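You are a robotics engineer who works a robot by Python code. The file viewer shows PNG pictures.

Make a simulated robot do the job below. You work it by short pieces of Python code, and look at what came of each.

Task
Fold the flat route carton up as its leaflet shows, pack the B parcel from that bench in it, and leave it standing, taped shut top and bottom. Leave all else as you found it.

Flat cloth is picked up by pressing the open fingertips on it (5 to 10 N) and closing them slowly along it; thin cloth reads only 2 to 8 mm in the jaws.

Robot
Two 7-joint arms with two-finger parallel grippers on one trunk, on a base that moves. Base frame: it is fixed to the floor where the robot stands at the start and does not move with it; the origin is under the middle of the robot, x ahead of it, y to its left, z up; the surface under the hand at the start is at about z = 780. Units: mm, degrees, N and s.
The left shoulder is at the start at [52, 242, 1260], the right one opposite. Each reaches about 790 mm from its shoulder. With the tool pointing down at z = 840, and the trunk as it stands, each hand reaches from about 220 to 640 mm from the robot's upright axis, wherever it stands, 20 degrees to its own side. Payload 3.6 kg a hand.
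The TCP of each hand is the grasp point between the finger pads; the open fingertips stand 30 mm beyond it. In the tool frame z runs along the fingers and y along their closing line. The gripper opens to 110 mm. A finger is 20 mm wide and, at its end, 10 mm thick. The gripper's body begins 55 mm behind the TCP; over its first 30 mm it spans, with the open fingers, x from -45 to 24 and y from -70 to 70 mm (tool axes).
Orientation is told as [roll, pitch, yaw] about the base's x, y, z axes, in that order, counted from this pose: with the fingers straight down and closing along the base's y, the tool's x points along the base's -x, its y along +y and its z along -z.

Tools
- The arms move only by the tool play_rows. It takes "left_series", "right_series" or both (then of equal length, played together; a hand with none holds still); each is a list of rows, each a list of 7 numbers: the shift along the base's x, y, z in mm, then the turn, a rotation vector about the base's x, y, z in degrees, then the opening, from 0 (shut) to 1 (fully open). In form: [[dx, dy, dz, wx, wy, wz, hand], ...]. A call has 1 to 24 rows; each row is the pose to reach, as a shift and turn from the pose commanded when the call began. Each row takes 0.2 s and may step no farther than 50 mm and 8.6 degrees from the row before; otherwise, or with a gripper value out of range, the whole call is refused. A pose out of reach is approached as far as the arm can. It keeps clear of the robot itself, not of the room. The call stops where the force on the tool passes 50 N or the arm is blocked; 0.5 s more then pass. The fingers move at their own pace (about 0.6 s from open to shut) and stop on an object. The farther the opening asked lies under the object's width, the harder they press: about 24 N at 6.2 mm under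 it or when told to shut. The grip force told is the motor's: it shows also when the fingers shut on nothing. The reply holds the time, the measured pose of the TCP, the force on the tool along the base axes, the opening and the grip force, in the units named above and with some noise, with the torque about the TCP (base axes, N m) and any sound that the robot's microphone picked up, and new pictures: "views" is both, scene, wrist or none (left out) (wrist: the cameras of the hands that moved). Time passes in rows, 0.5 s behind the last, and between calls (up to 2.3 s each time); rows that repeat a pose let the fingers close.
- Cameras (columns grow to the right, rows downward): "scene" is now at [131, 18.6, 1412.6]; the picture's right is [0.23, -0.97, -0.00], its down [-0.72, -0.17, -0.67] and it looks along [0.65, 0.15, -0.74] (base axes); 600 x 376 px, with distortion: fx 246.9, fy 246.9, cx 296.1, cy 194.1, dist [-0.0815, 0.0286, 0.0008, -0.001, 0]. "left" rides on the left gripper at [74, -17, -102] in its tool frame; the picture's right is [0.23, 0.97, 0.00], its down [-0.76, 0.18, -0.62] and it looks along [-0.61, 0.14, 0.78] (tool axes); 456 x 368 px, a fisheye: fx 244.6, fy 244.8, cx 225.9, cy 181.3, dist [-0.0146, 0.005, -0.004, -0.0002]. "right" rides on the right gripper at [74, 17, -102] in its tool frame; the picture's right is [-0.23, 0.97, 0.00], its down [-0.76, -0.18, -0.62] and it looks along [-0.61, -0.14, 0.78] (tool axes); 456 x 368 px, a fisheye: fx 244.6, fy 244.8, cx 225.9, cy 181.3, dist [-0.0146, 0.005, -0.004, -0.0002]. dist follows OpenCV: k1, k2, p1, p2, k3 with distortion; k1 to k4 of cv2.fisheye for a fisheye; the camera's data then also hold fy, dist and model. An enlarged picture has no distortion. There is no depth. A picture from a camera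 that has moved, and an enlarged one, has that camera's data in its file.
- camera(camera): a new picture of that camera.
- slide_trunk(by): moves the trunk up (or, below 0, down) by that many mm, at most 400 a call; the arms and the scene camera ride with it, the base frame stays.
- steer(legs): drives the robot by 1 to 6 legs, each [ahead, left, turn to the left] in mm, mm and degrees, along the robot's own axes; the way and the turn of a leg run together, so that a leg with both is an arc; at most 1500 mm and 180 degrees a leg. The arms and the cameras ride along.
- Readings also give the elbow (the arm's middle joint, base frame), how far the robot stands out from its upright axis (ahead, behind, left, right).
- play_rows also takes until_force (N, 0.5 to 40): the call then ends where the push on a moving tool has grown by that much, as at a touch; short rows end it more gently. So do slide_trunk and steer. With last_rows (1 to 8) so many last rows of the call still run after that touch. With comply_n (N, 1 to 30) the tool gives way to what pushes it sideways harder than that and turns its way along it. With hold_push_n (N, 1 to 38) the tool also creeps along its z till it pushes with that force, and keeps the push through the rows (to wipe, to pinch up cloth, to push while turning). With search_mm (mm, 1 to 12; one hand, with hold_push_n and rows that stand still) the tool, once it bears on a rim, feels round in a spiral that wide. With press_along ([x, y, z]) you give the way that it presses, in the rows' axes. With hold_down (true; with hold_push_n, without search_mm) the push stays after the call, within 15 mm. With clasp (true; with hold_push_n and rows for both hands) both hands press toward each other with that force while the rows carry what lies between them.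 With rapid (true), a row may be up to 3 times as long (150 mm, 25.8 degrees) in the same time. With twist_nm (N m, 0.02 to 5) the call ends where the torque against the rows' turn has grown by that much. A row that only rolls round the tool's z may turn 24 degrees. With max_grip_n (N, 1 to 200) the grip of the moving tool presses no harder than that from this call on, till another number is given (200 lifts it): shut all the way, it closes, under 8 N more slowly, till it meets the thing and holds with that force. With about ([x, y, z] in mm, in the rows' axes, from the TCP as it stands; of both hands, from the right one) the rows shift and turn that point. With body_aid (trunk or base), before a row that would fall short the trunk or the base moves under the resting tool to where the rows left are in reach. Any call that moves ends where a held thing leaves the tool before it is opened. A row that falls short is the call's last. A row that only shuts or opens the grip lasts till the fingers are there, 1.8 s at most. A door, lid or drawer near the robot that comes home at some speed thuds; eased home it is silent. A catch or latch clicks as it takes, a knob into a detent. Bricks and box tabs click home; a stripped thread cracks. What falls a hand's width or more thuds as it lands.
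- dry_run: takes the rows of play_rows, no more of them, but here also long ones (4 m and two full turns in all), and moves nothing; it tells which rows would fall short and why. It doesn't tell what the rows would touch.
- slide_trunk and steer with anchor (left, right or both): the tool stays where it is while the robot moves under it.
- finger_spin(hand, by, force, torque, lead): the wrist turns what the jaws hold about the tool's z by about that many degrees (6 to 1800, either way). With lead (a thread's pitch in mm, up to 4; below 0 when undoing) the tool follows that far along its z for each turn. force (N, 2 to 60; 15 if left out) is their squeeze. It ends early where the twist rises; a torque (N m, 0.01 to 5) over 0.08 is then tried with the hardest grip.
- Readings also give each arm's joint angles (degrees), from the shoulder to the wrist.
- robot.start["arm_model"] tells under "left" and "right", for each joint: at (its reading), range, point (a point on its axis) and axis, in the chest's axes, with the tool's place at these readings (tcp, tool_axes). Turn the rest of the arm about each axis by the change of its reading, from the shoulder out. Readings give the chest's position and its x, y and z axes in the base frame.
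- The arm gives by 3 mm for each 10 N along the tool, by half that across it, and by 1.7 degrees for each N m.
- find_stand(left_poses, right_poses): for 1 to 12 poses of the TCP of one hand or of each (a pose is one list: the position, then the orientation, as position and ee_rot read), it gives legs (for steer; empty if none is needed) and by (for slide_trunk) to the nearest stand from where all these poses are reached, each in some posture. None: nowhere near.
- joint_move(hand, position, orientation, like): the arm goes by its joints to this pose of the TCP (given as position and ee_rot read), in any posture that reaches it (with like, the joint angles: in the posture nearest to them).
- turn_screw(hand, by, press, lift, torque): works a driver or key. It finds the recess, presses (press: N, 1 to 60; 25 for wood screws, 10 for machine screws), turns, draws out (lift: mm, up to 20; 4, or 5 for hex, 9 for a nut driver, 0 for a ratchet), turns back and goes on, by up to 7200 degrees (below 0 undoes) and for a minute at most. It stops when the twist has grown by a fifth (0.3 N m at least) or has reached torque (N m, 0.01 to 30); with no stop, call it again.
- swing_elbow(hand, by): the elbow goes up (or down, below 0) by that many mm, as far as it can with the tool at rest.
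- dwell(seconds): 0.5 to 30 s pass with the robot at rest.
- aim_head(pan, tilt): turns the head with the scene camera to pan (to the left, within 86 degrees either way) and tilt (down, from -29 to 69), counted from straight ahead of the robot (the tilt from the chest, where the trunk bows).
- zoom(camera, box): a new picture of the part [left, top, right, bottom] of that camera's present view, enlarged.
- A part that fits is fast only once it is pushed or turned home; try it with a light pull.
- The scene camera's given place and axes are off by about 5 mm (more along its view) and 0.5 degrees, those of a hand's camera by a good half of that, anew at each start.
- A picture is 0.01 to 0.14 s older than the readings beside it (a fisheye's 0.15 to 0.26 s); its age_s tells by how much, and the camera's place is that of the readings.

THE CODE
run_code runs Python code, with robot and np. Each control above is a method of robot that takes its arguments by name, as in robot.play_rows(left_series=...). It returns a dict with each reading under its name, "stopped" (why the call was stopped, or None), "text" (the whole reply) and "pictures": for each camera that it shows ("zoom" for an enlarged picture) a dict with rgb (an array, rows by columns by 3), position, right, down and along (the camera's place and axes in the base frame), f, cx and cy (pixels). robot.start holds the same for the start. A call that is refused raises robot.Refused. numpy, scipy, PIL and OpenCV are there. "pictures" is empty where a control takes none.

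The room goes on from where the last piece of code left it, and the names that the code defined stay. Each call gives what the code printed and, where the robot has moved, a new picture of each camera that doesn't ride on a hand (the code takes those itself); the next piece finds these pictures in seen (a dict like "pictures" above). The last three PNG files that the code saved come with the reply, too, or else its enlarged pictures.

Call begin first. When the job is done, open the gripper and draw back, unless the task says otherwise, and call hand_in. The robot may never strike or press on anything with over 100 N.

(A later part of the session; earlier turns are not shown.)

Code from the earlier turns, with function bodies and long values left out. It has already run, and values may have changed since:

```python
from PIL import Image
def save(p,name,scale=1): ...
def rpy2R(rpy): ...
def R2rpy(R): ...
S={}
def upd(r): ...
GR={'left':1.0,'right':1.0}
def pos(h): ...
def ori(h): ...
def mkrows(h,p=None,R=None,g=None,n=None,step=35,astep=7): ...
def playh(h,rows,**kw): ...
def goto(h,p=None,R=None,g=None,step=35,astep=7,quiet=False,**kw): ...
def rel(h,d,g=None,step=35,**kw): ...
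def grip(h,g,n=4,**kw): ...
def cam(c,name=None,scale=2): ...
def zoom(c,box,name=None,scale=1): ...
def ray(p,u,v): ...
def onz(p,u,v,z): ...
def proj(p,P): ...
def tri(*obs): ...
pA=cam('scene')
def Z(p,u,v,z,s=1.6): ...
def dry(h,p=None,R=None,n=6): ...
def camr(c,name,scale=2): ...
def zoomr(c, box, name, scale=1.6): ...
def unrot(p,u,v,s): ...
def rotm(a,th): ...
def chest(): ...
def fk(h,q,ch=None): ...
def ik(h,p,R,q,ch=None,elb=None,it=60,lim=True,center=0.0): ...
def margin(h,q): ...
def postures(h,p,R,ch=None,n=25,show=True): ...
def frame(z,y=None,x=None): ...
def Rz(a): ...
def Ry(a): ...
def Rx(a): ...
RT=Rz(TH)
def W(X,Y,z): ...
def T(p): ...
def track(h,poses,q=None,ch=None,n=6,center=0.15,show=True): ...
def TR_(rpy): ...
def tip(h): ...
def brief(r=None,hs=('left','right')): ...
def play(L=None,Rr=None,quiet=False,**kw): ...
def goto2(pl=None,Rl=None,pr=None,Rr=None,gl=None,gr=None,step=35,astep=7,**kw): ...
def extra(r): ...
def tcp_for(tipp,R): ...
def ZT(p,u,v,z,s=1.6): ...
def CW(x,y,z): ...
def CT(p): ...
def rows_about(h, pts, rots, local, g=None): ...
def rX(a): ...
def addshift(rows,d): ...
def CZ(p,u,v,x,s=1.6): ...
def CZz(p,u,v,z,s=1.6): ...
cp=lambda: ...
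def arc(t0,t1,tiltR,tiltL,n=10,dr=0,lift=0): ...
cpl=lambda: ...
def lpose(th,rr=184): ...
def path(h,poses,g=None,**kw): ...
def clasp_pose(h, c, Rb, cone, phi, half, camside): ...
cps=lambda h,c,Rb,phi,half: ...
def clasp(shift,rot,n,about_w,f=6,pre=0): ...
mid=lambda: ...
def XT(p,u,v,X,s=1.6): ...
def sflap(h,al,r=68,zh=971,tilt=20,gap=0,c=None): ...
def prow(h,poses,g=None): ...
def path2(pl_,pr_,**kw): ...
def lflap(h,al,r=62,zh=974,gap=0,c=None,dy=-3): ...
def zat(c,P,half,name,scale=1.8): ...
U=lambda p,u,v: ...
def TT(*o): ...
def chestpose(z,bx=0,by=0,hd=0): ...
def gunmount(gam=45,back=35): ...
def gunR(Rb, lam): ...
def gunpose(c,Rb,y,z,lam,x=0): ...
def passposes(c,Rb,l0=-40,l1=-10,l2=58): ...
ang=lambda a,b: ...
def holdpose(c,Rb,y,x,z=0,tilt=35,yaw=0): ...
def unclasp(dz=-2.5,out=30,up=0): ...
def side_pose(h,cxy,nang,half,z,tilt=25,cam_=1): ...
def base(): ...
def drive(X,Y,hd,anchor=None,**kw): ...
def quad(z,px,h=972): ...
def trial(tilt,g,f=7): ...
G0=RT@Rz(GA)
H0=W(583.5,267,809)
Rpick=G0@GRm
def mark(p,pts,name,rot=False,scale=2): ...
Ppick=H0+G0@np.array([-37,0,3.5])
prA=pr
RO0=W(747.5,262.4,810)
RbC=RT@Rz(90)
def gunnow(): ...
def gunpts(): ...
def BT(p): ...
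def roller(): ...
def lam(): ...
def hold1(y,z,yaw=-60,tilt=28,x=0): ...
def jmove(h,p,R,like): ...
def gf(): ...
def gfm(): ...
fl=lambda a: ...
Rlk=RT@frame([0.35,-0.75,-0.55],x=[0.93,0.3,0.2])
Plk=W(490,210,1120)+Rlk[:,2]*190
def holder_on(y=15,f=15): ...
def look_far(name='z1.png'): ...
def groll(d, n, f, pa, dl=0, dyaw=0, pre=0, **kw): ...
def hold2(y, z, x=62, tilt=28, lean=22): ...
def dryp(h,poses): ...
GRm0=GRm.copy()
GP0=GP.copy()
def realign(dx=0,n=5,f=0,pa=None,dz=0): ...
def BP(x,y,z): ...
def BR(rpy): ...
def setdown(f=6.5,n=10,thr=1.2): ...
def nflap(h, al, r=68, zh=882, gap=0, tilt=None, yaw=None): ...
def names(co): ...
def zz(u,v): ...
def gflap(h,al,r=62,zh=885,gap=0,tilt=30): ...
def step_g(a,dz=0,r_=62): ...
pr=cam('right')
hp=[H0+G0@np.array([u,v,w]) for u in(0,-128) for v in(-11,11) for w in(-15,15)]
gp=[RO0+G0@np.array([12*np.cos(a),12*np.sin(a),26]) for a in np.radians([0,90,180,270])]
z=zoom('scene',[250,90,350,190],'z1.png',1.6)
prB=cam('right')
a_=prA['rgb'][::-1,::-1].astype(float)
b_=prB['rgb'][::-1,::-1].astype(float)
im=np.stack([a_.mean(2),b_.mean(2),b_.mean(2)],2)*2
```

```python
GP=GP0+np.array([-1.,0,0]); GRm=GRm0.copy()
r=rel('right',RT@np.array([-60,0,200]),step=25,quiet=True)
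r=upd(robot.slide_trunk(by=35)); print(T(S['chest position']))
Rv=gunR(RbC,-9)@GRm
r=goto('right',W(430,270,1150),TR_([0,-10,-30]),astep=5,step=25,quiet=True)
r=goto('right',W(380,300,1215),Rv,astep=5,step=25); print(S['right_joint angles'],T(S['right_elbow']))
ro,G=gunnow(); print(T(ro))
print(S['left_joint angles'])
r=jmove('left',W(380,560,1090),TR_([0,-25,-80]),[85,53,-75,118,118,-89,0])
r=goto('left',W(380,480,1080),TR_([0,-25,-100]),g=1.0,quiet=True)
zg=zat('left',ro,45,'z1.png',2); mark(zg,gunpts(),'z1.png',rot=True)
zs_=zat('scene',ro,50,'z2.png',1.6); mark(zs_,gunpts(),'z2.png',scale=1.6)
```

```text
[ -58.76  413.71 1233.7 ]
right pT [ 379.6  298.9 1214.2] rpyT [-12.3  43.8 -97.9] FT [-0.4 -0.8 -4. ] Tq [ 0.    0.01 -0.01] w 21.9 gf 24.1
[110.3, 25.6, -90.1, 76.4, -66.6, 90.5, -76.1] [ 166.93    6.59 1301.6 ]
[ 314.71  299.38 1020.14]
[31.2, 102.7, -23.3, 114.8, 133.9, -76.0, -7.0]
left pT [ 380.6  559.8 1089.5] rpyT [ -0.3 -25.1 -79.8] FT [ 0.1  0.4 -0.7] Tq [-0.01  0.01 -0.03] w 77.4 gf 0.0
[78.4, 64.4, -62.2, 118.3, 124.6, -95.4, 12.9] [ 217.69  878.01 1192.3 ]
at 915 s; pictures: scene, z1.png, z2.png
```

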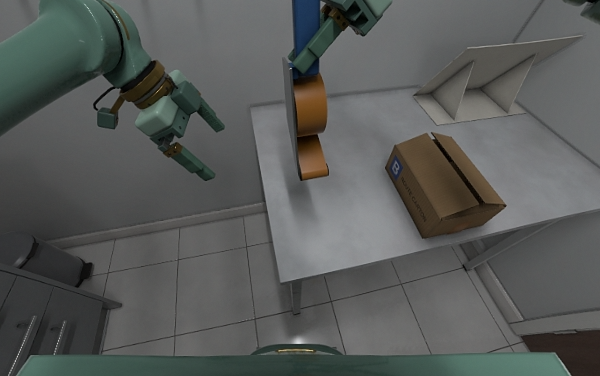

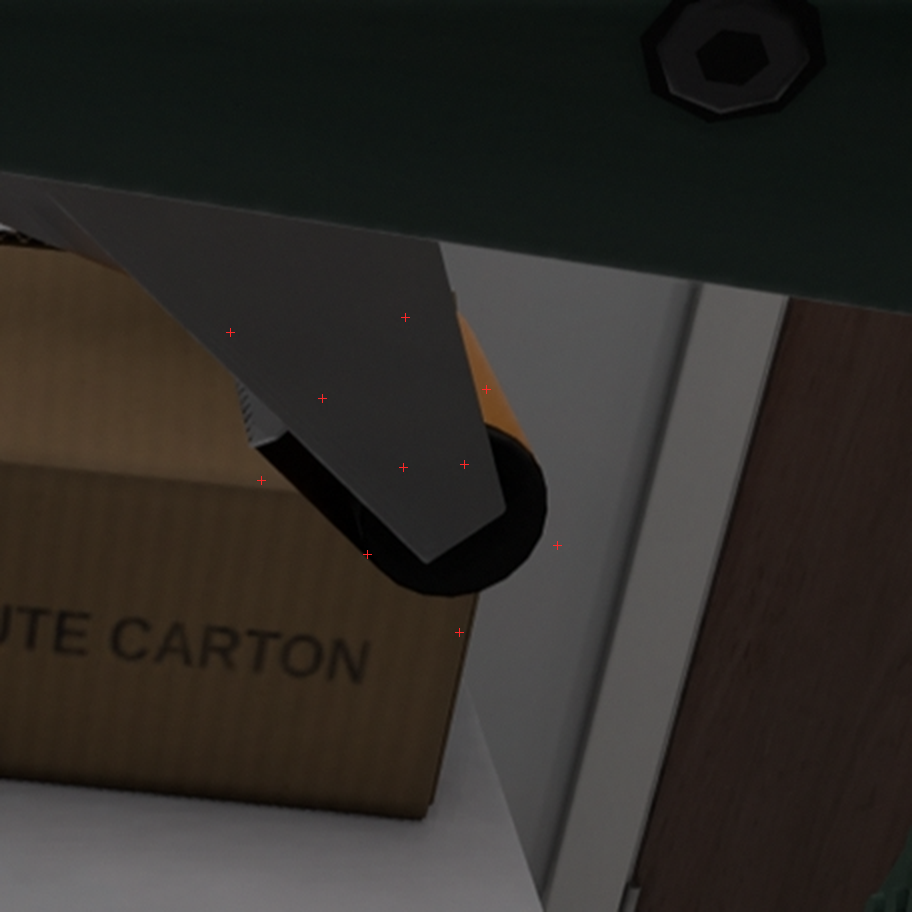

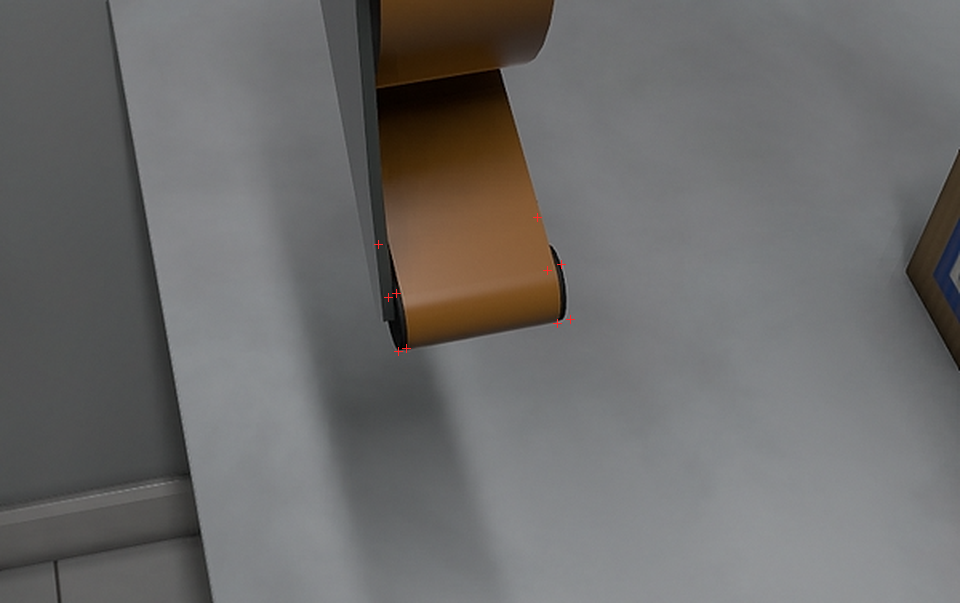

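```python
GP=GP0+np.array([2.,-0.7,0])
r=goto('left',W(380,580,1090),TR_([0,-25,-60]),quiet=True)
r=drive(-125,0,0)
r=drive(-28,0,22)
r=upd(robot.aim_head(pan=-28,tilt=55))
print(T(gunnow()[0]),T(S['right_elbow']),S['chest position'],S['left_joint angles'])
z=zoom('scene',[220,110,420,310],'z1.png',1.6)
```

```text
left pT [ 311.8  252.1 1090.1] rpyT [ -0.2 -25.2 -48.4] FT [-0.3 -0.4 -0.9] Tq [ 0.01 -0.03 -0.01] w 110.0 gf 0.0
right pT [ 369.8  -23.4 1213.6] rpyT [-13.4  43.8 -86.8] FT [-0.7  0.4 -4.1] Tq [-0.04  0.01  0.02] w 21.9 gf 24.0
base [-124.9     0.55   -0.1 ] [597.0, 328.0, 597.0, 415.0]
left pT [ 277.8  398.2 1089.8] rpyT [ -0.1 -25.2 -26.1] FT [-0.3 -0.2  0.5] Tq [-0.01 -0.02  0.02] w 110.0 gf 0.2
right pT [ 436.4  165.3 1214.4] rpyT [-13.4  43.7 -64.5] FT [-1.   0.1 -4.8] Tq [-0.03 -0.01  0.  ] w 21.9 gf 24.1
base [-29.8   -1.62  22.3 ] [597.0, 304.0, 597.0, 415.0]
[ 380.63  128.37 1024.3 ] [ 422.5  -195.77 1298.9 ] [110.6, 18.4, 1231.9] [79.1, 69.6, -63.5, 124.3, 116.0, -91.6, 32.4]
at 924 s; pictures: scene, z1.png
```

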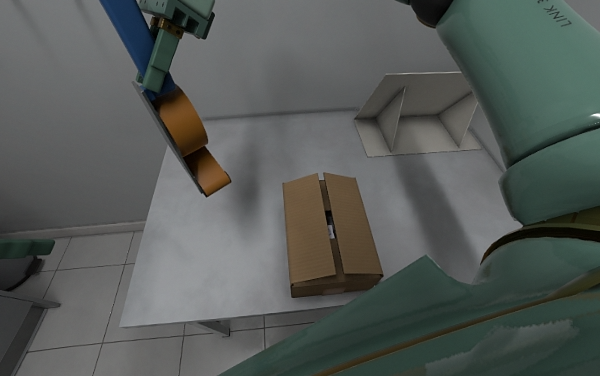

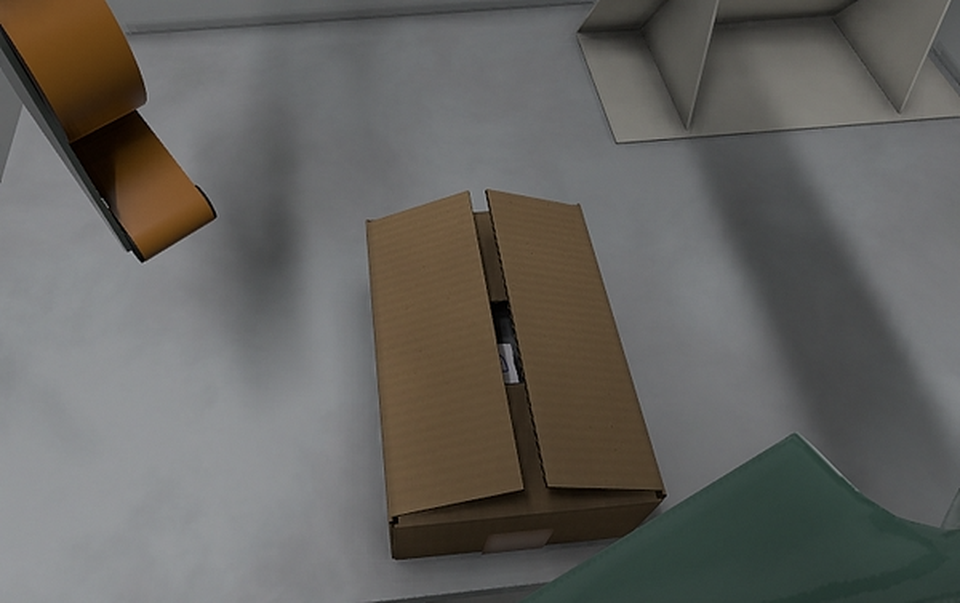

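```python
q4=quad(z,[(367,220),(580,205),(665,496),(389,522)],884)
cB=W(353.5,-82.5,885.5); Rb=RT@Rz(90-0.5)
yb=Rb[:,1]
r=goto('right',*gunpose(cB,Rb,-165,110,-18),step=25,astep=5); print(roller(),lam(),S['right_joint angles'],T(S['right_elbow']))
dryp('right',[gunpose(cB,Rb,-158,20,-20),gunpose(cB,Rb,-155,-55,-22),gunpose(cB,Rb,-138,-55,-22),gunpose(cB,Rb,-138,0,-22),gunpose(cB,Rb,-80,12,-17),gunpose(cB,Rb,-15,12,-2)])
dryp('left',[(W(380,150,1050),TR_([0,-25,-60])),hold1(15,65),hold1(15,0)])
q=track('left',[(W(380,150,1050),TR_([0,-25,-60])),hold1(15,65),hold1(15,0)])
```

```text
[array([479.1,   9. , 884. ]), array([ 477. , -176.2,  884. ]), array([ 226.4, -173.6,  884. ]), array([228.1,  11.9, 884. ])]
long -0.63 short 89.41 skew 0.04 centre [352.65 -82.22 884.  ]
right pT [ 611.3  -87.9 1174.5] rpyT [ -25.1   42.  -107.8] FT [-0.8  0.3 -4.2] Tq [-0.   -0.05 -0.02] w 21.9 gf 23.8
[  -0.8 -163.3  111. ] -18.2 [108.7, 54.3, -96.4, 63.6, -70.2, 101.0, -81.9] [ 390.65 -346.74 1265.8 ]
every row is in reach
every row is in reach
[ 84.  23. -76. 107. 109. -92.  26.] mg 37 err 0.0 elbT [ 168.  446. 1167.] wrT [ 340.  220. 1222.]
[ 76.  -9. -88.  98.  84. -85.  48.] mg 14 err 0.0 elbT [ 229.  281. 1121.] wrT [ 292.   -0. 1149.]
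[ 64.  -8. -89.  93.  74. -83.  41.] mg 15 err 0.0 elbT [ 203.  275. 1065.] wrT [ 292.   -0. 1084.]
at 927 s; pictures: scene
```

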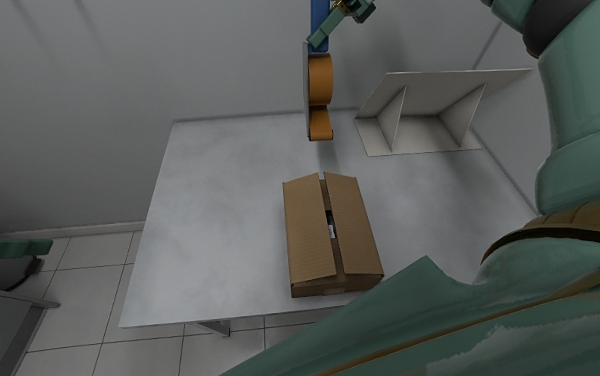

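```python
r=goto('left',W(380,150,1050),TR_([0,-25,-60]),quiet=True)
r=goto('left',*hold1(15,60),g=0.82,quiet=True)
r=goto('left',*hold1(15,40),quiet=True)
r=goto('left',*hold1(15,2),step=4,until_force=13)
r=play(L=[[0,0,0,0,0,0,GR['left']]]*12,hold_push_n=18,press_along=[0,0,-1],hold_down=True)
print(BT(tip('left')),S['left_joint angles'])
pl=camr('left','l.png')
z=zoom('scene',[240,130,420,310],'z1.png',1.6)
```

```text
left pT [334.6 -76.3 920.8] rpyT [  0.2 -28.  -61.2] FT [-0.3  0.4  4.4] Tq [-0.02  0.02 -0.09] w 89.5 gf 0.0
left pT [334.2 -76.9 916. ] rpyT [  0.  -28.1 -61.2] FT [ 0.7  2.2 19.2] Tq [-0.09  0.13 -0.12] w 89.4 gf 0.1
[-6.87 12.47  4.04] [64.3, -7.5, -89.8, 93.2, 73.6, -81.3, 40.2]
at 937 s; pictures: scene, l.png, z1.png
```

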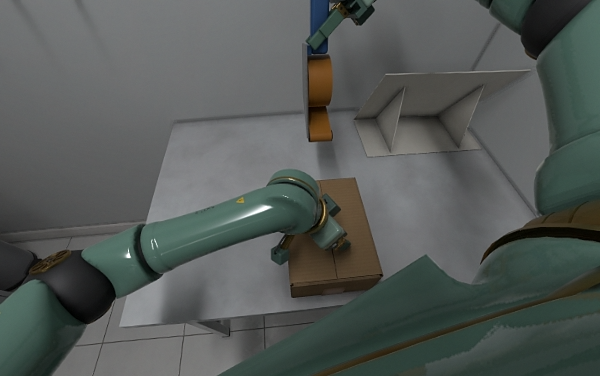

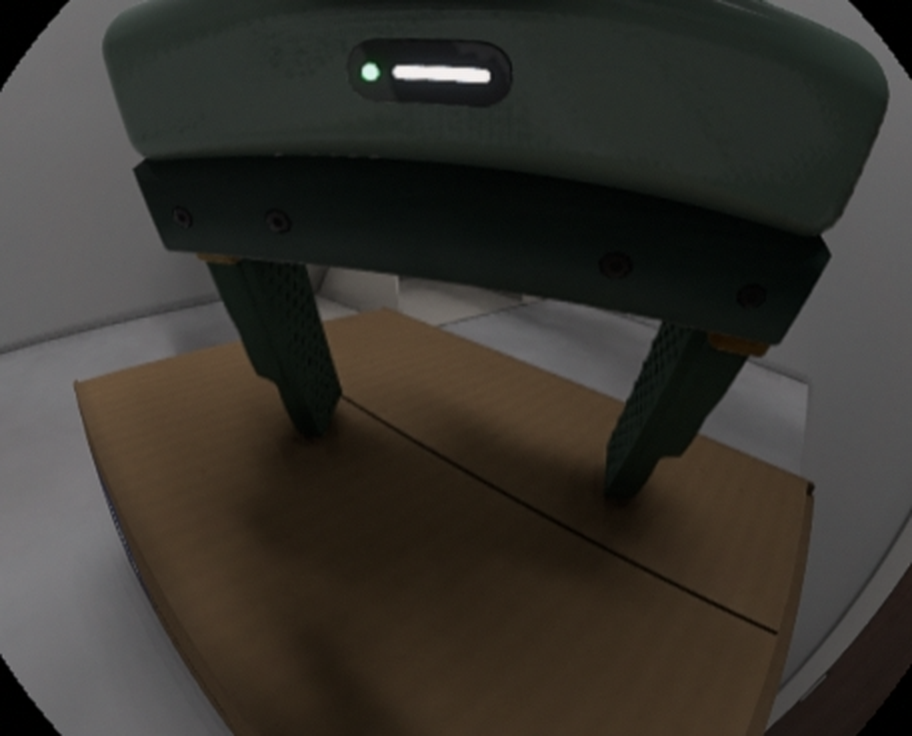

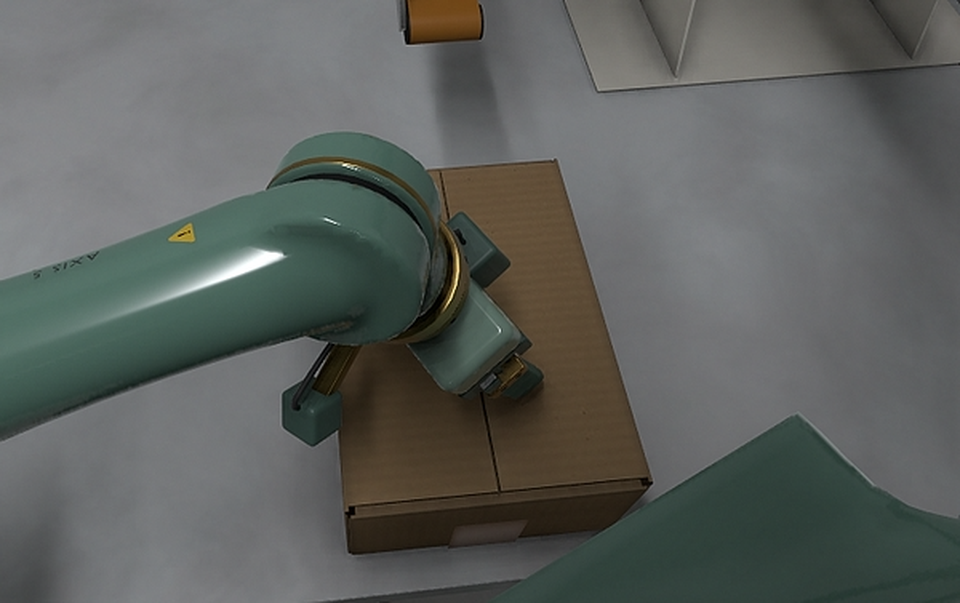

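```python
for q in [(345,397),(560,525),(776,632),(77,383),(385,309),(812,486)]: print('L',np.round(BT(onz(*U(pl,*q),885)),1))
for q in [(440,171),(499,490),(555,161),(651,481),(346,511)]: print('S',np.round(BT(onz(z,q[0]/1.6,q[1]/1.6,885)),1))
r=goto('right',*gunpose(cB,Rb,-158,20,-20),step=20,quiet=True); print(roller())
z=zoom('scene',[275,130,375,215],'z1.png',1.6); mark(z,gunpts(),'z1.png',scale=1.6)
pl=camr('left','l.png'); mark(pl,gunpts(),'l.png',rot=True)
```

```text
L [ -1.5 -39.7  -0.5]
L [-0.9 53.8 -0.5]
L [ -1.9 119.6  -0.5]
L [  88.1 -117.5   -0.5]
L [ -86.8 -115.2   -0.5]
L [-87.1 122.4  -0.5]
S [   0.  -121.2   -0.5]
S [  0.1 122.3  -0.5]
S [ -90.8 -122.8   -0.5]
S [-92.3 125.5  -0.5]
S [ 92.4 126.1  -0.5]
[  -2.3 -156.9   18.7]
at 938 s; pictures: scene, z1.png, l.png
```

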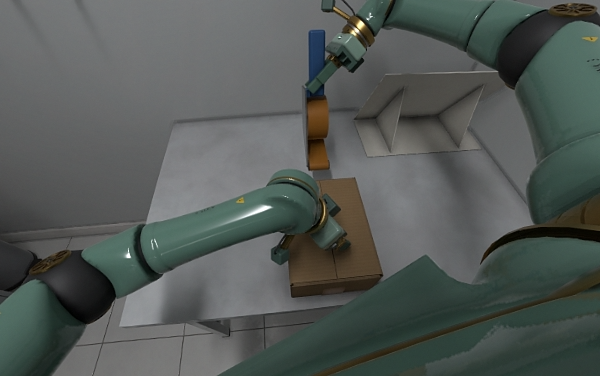

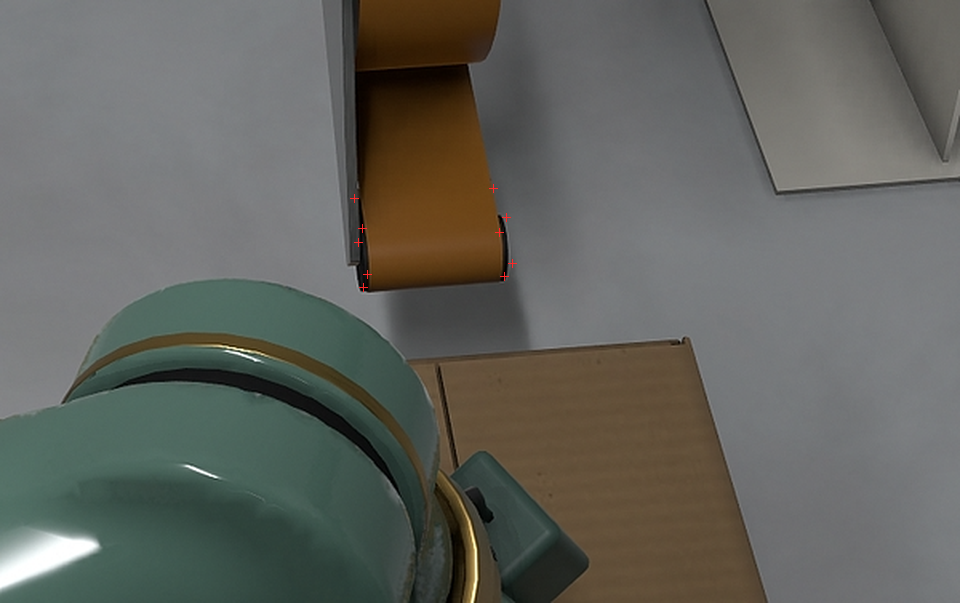

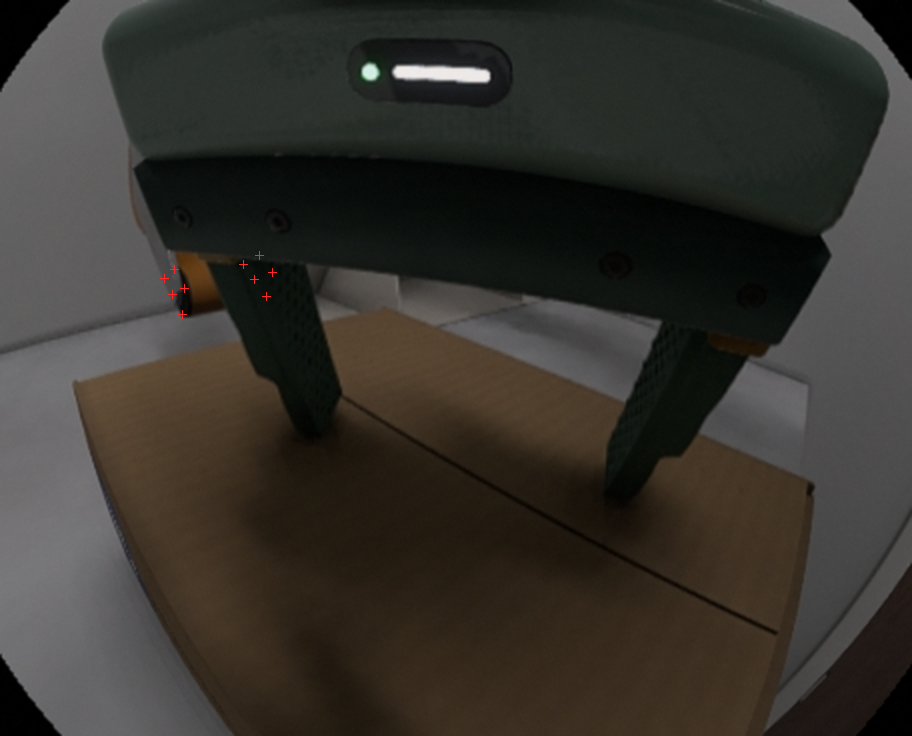

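```python
r=goto('right',*gunpose(cB,Rb,-153,-54,-22,x=0),step=15,until_force=5,quiet=True); print(roller(),lam())
r=upd(robot.dwell(seconds=1)); F0=np.array(S['right_mean force']); print(F0,roller())
realign(dx=-0.3-roller()[0],dz=-54-roller()[2],n=3)
r=rel('right',yb*22,step=1.3,until_force=2.5,quiet=True); print(roller(),lam(),gf())
r=groll([0,0,0],14,6.4,[0,1,0])
r=groll([0,0,0],6,6.4,[0,1,0])
```

```text
[   1.3 -153.7  -54.4] -21.9
[ 0.07  0.25 -4.41] [   1.3 -153.6  -54.3]
fix [ 0.  -0.  -0.2]
[  -3.1 -153.9  -54.3] -21.9 [0.6 0.2 0.1] [-0.06  0.03 -0.02]
STOPPED: stopped in row 15 (right hand): the force on the tool changed by as much as was asked; the commanded pose now 
right pT [ 599.   -88.3 1003.3] rpyT [ -29.4   41.  -110.6] FT [ 1.  -0.1 -4.2] Tq [-0.02 -0.28 -0.02] w 21.9 gf 24.3
[  -1.1 -140.8  -54.3] -21.5 [-0.3 -0.9  0.2]
  > heard: rip
roller [  -0.2 -140.2  -55.4] lam -20.2 F [ 0.7 -4.3  0.8] Tq [-0.86 -0.04 -0.09] w 21.9 | L [ 1.6  0.9 18.6]
roller [  -0.5 -140.2  -55.2] lam -20.0 F [ 0.3 -4.8  0.8] Tq [-0.97 -0.04 -0.13] w 21.9 | L [ 1.5  0.4 18.5]
at 952 s; pictures: scene
```

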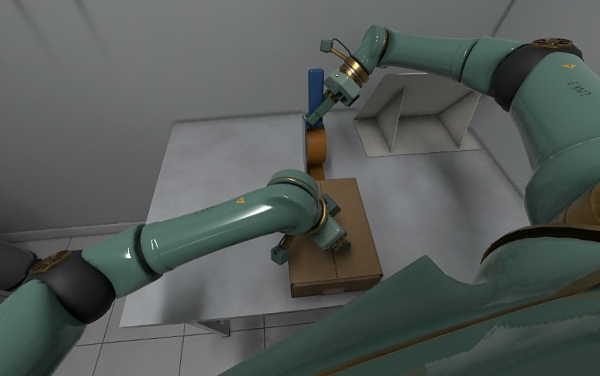

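```python
r=groll([0,0,0],6,6.9,[0,1,0])
r=groll([0,0,20],10,6.7,[0,1,0])
r=groll([0,0,-10-roller()[2]],12,6.7,[0,1,0])
```

```text
roller [  -1.5 -138.8  -56.1] lam -20.0 F [-1.  -5.8  1. ] Tq [-1.05 -0.06 -0.09] w 21.9 | L [ 1.8  1.2 18.4]
  > heard: snap, rip, rip
roller [  -0.2 -137.7  -37.2] lam -19.7 F [-0.8 -5.8 -0.3] Tq [-1.11  0.01 -0.09] w 22.6 | L [ 2.7  1.7 18.2]
  > heard: rip
roller [  -1.1 -135.1  -10.6] lam -19.8 F [-0.2 -5.8 -0.1] Tq [-1.1   0.06 -0.08] w 22.8 | L [ 2.   1.9 19.1]
at 958 s; pictures: scene
```

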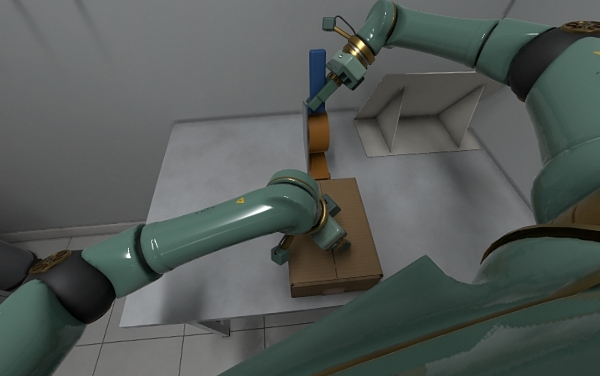

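```python
r=groll([0,-4,0],3,0,None)
pr=cam('right'); mark(pr,list(gunpts())+[cB+Rb@np.array([x,-127,z_]) for x in (-24,24) for z_ in (-55,-30,0)],'r.png',rot=True)
z=zoom('scene',[295,140,355,200],'z1.png',1.6)
```

```text
roller [  -1.8 -134.8   -9.3] lam -20.9 F [-0.5 -2.6  0.6] Tq [-0.67 -0.07 -0.06] w 22.8 | L [ 1.7  1.  18.5]
at 959 s; pictures: scene, r.png, z1.png
```

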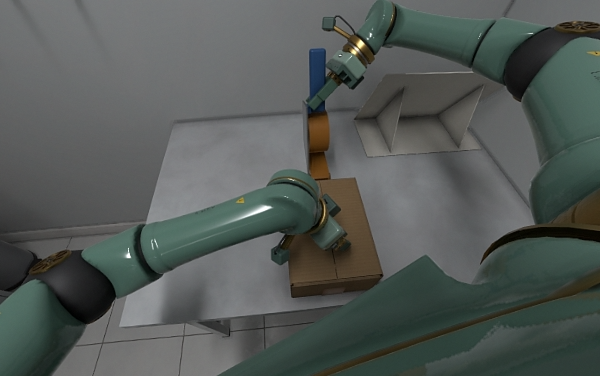

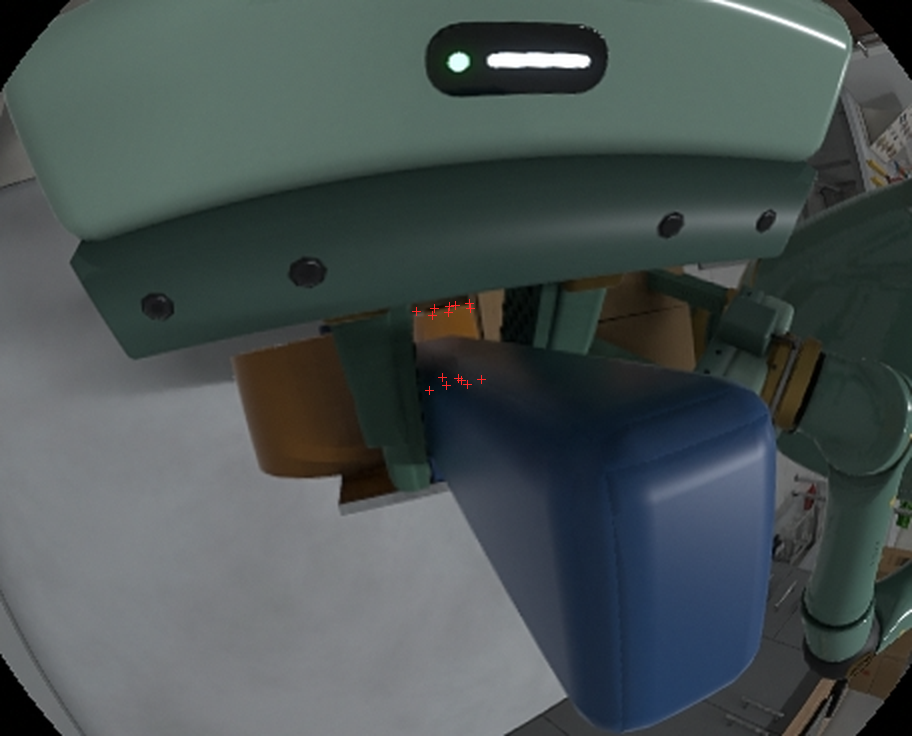

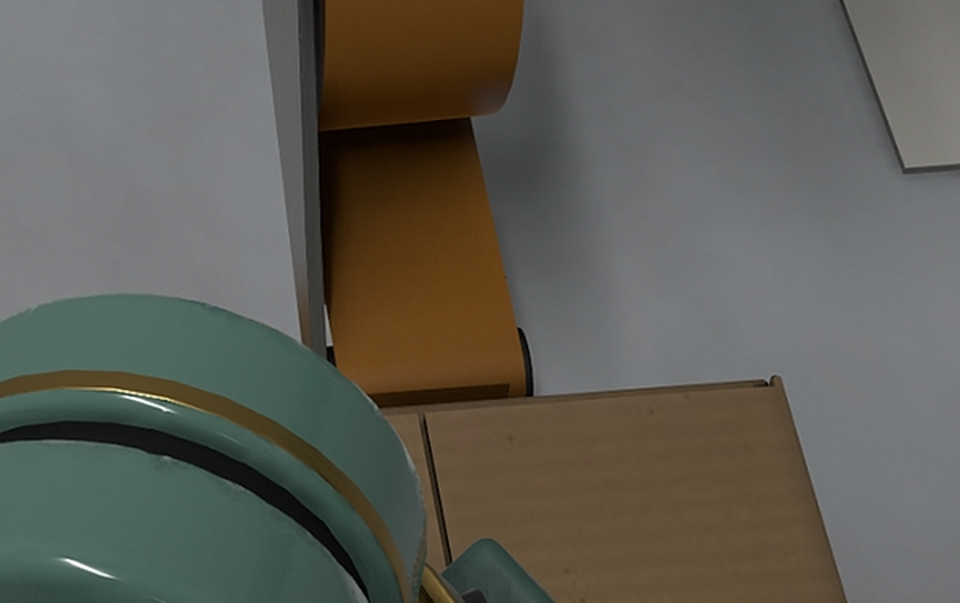

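```python
r=groll([0,-5,0],4,0,None)
r=groll([0,-2,0],2,0,None)
Plk0=Plk.copy(); Plk=W(480,215,1040)+Rlk[:,2]*190
dryp('left',[(pos('left')+[0,0,55],ori('left')),(W(380,130,1020),TR_([0,-25,-100])),(Plk,Rlk)])
```

```text
roller [  -1.1 -136.6   -5.7] lam -21.7 F [-0.5 -1.4 -0.7] Tq [-0.26  0.03 -0.02] w 22.6 | L [ 1.7  1.6 19.3]
roller [  -1.1 -138.5   -5.6] lam -21.7 F [ 0.1 -0.6  0.3] Tq [-0.25  0.07  0.  ] w 22.3 | L [ 1.5  0.9 18.7]
every row is in reach
at 961 s; pictures: scene
```

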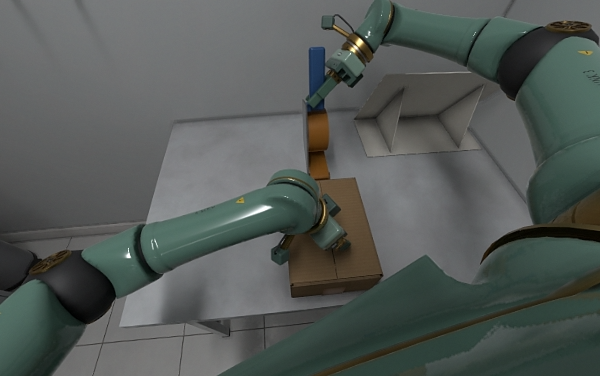

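```python
r=rel('left',[0,0,55],step=4,quiet=True); print(gf())
r=goto('left',W(380,130,1020),TR_([0,-25,-100]),quiet=True)
r=goto('left',Plk,Rlk,g=1.0,quiet=True); print(gf(),roller())
pl=camr('left','l.png')
zz_=zat('left',cB+Rb@np.array([5,-127,-42]),45,'z1.png',2)
im=np.asarray(Image.open('z1.png')).astype(float); Image.fromarray(np.clip(im*2.0,0,255).astype(np.uint8)).save('z1.png')
```

```text
[ 0.5 -1.4  0.1]
[-1.  -0.3  0. ] [  -2.3 -139.1   -7.2]
at 969 s; pictures: scene, l.png, z1.png
```

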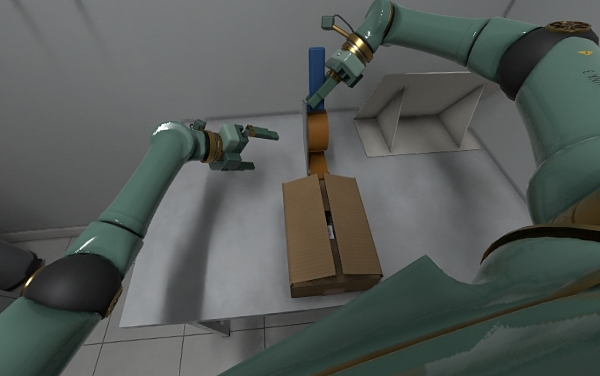

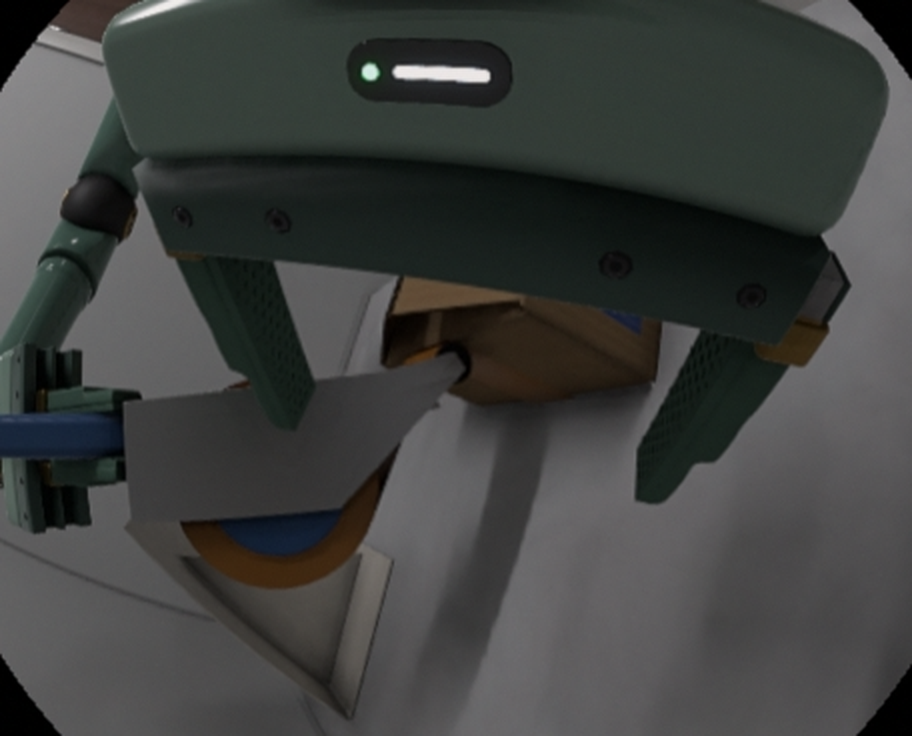

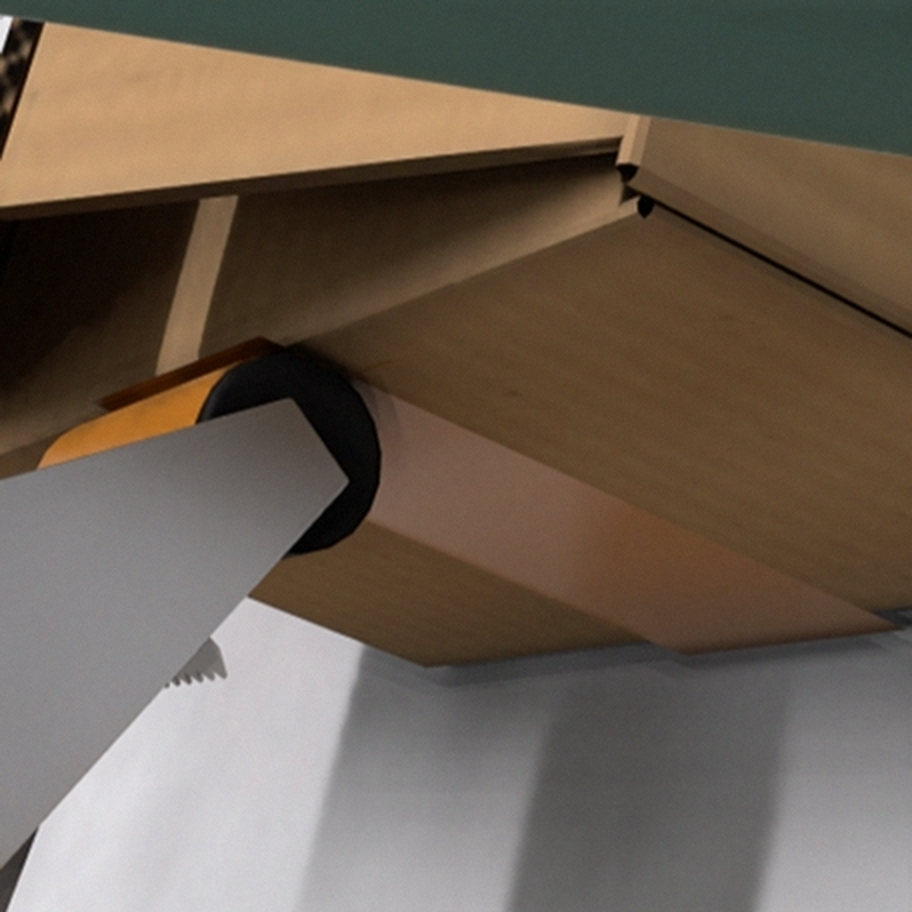

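```python
im=Image.fromarray(pA['rgb'].astype(np.uint8)).crop((200,130,420,260)).resize((1100,650),Image.BICUBIC); im.save('a.png')
im=Image.fromarray(robot.start['pictures']['scene']['rgb'].astype(np.uint8)).crop((230,170,430,330)).resize((1000,800),Image.BICUBIC); im.save('b.png')
```

```text
at 969 s; pictures: a.png, b.png
```

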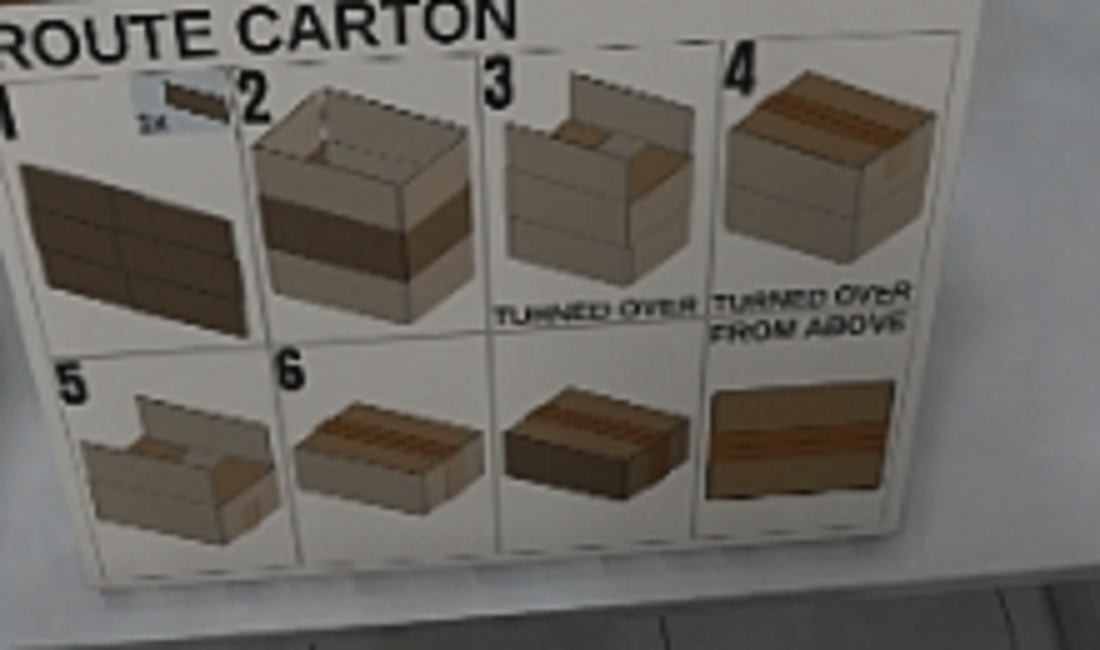

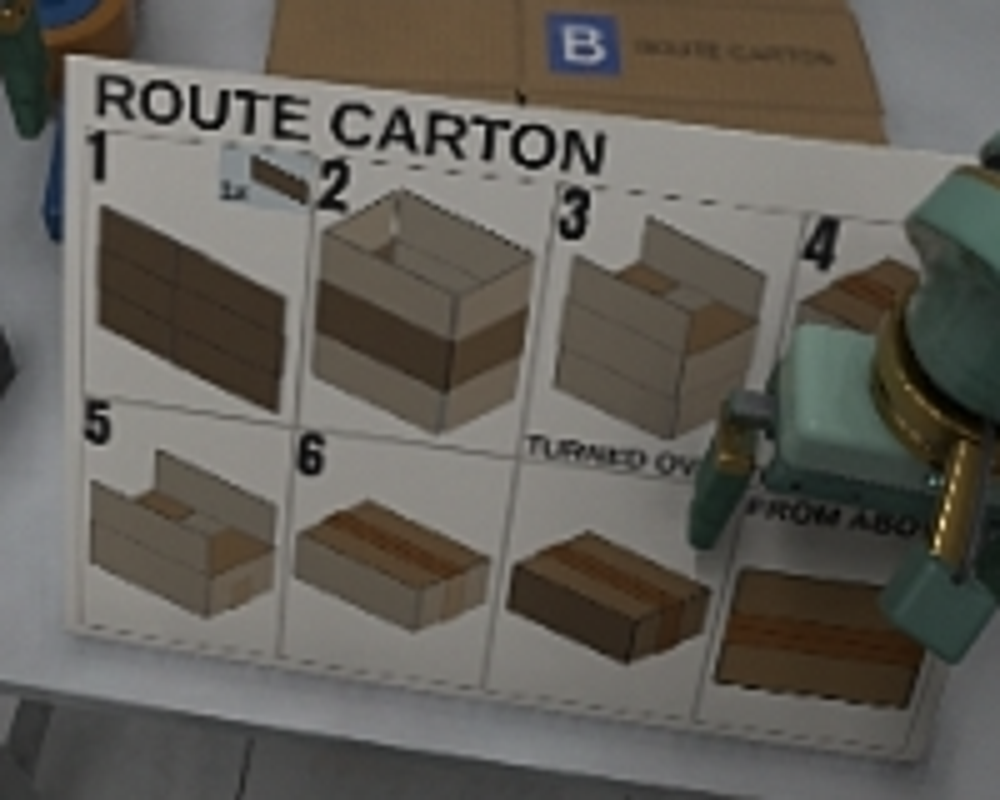

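```python
r=goto('left',W(380,130,1020),TR_([0,-25,-100]),quiet=True)
r=goto('left',*hold1(15,65),g=0.82,quiet=True)
r=goto('left',*hold1(15,40),quiet=True)
r=goto('left',*hold1(15,2),step=4,until_force=13,quiet=True)
r=play(L=[[0,0,0,0,0,0,GR['left']]]*12,hold_push_n=18,press_along=[0,0,-1],hold_down=True)
print(BT(tip('left')),roller(),gf())
r=groll([1,0,-1],10,6.4,[0,1,0],pre=4)
pl=camr('left','l.png')
z=zoom('scene',[295,140,355,200],'z1.png',1.6)
```

```text
left pT [333.5 -78.9 915.4] rpyT [  0.1 -28.8 -60.6] FT [ 1.3  1.4 17.9] Tq [-0.15  0.03 -0.15] w 89.7 gf 0.1
[-9.12 12.77  3.61] [  -1.9 -139.2   -7.2] [-0.7 -1.2 -0.5]
roller [  -1.1 -139.4   -9.1] lam -20.5 F [-0.6 -5.   1. ] Tq [-0.88  0.04 -0.04] w 22.1 | L [ 1.1 -0.6 17.6]
at 982 s; pictures: scene, l.png, z1.png
```

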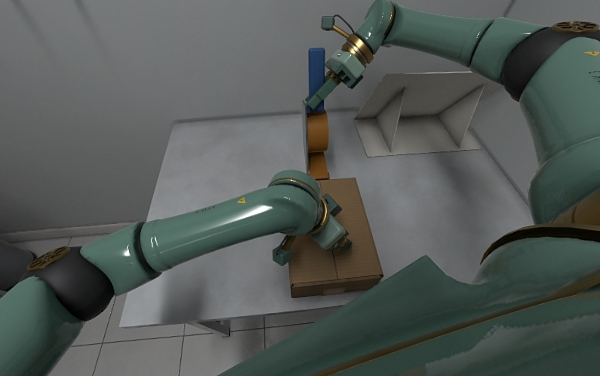

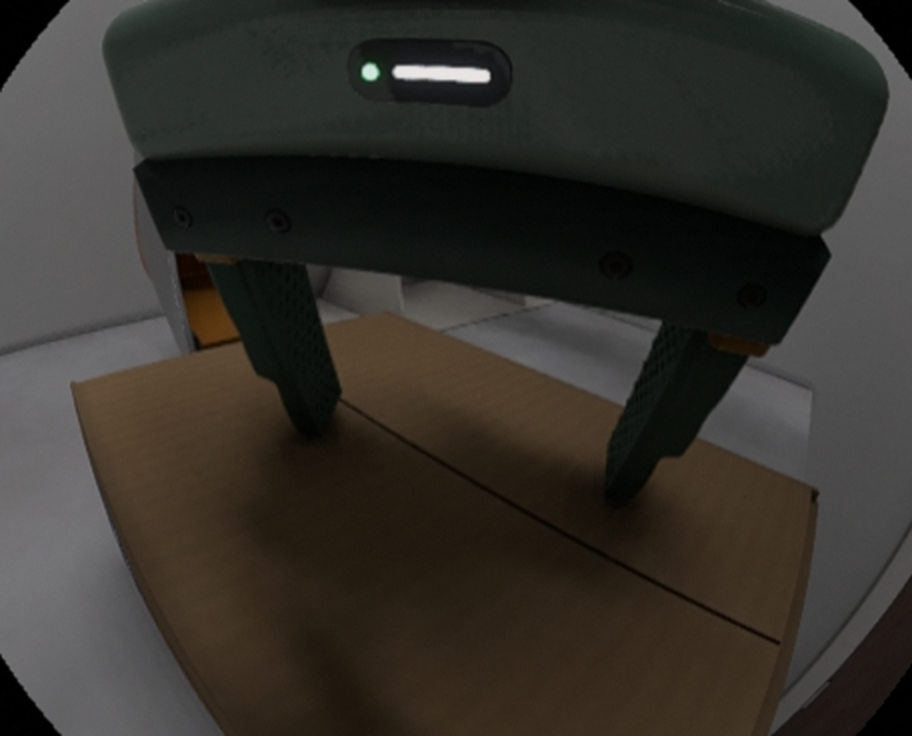

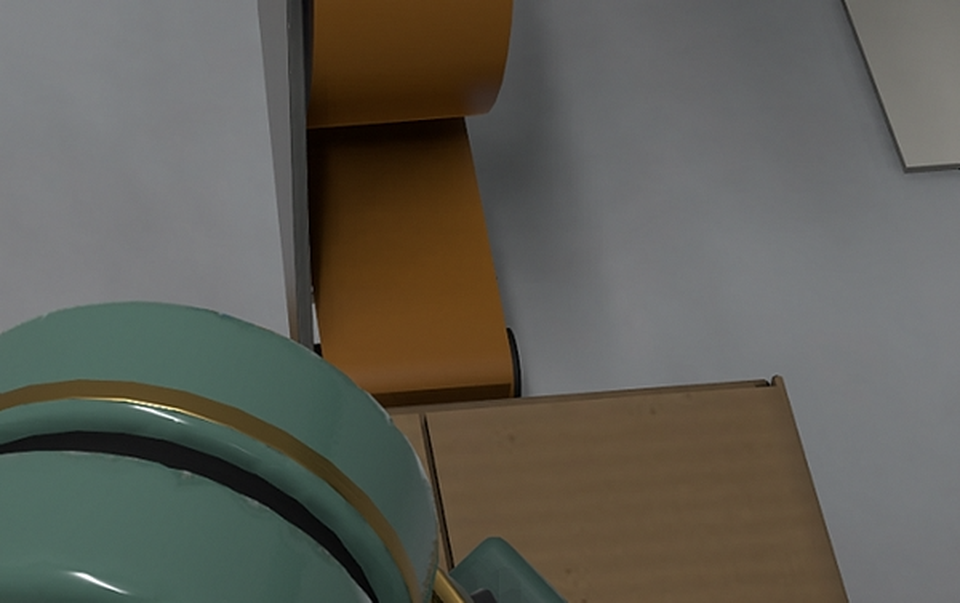

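```python
r=groll([0,0.5,10],8,6.2,[0,1,-0.15])
r=groll([0,3.5,7],7,6.5,[0,0.8,-0.6])
```

```text
roller [   1.4 -138.1    1.7] lam -20.2 F [-0.3 -6.7  1.5] Tq [-0.94  0.04 -0.08] w 22.2 | L [ 1.6 -1.4 18.3]
  > heard: rip
roller [   1.4 -129.8    8.2] lam -21.3 F [-0.9 -4.8  4. ] Tq [-0.43  0.02  0.03] w 21.9 | L [ 1.5 -1.7 16.9]
at 986 s; pictures: scene
```

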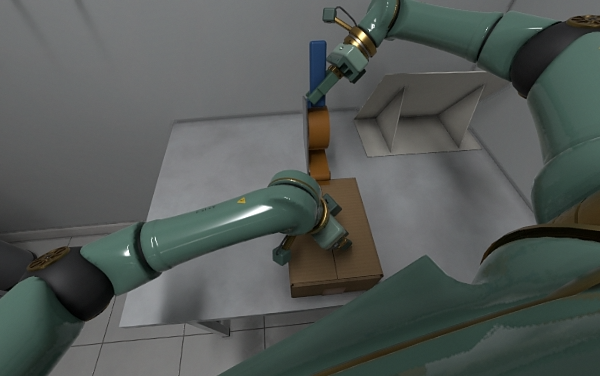

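```python
r=groll([-1,6,2],7,7.5,[0,0.3,-1])
r=groll([-1,-80-roller()[1],0],16,9,[0,0,-1],dl=5)
pl=camr('left','l.png')
z=zoom('scene',[280,145,370,230],'z1.png',1.6)
```

```text
roller [  -1.  -117.8   11.5] lam -22.7 F [0.1 0.2 3.1] Tq [ 0.23 -0.04 -0.03] w 21.6 | L [ 1.9 -3.8 18.1]
  > heard: rip, rip
roller [ -0.6 -77.   11.7] lam -18.7 F [-0.6 -2.1 10.4] Tq [ 0.75 -0.13 -0.05] w 21.9 | L [ 0.2 -3.9 17.9]
at 992 s; pictures: scene, l.png, z1.png
```

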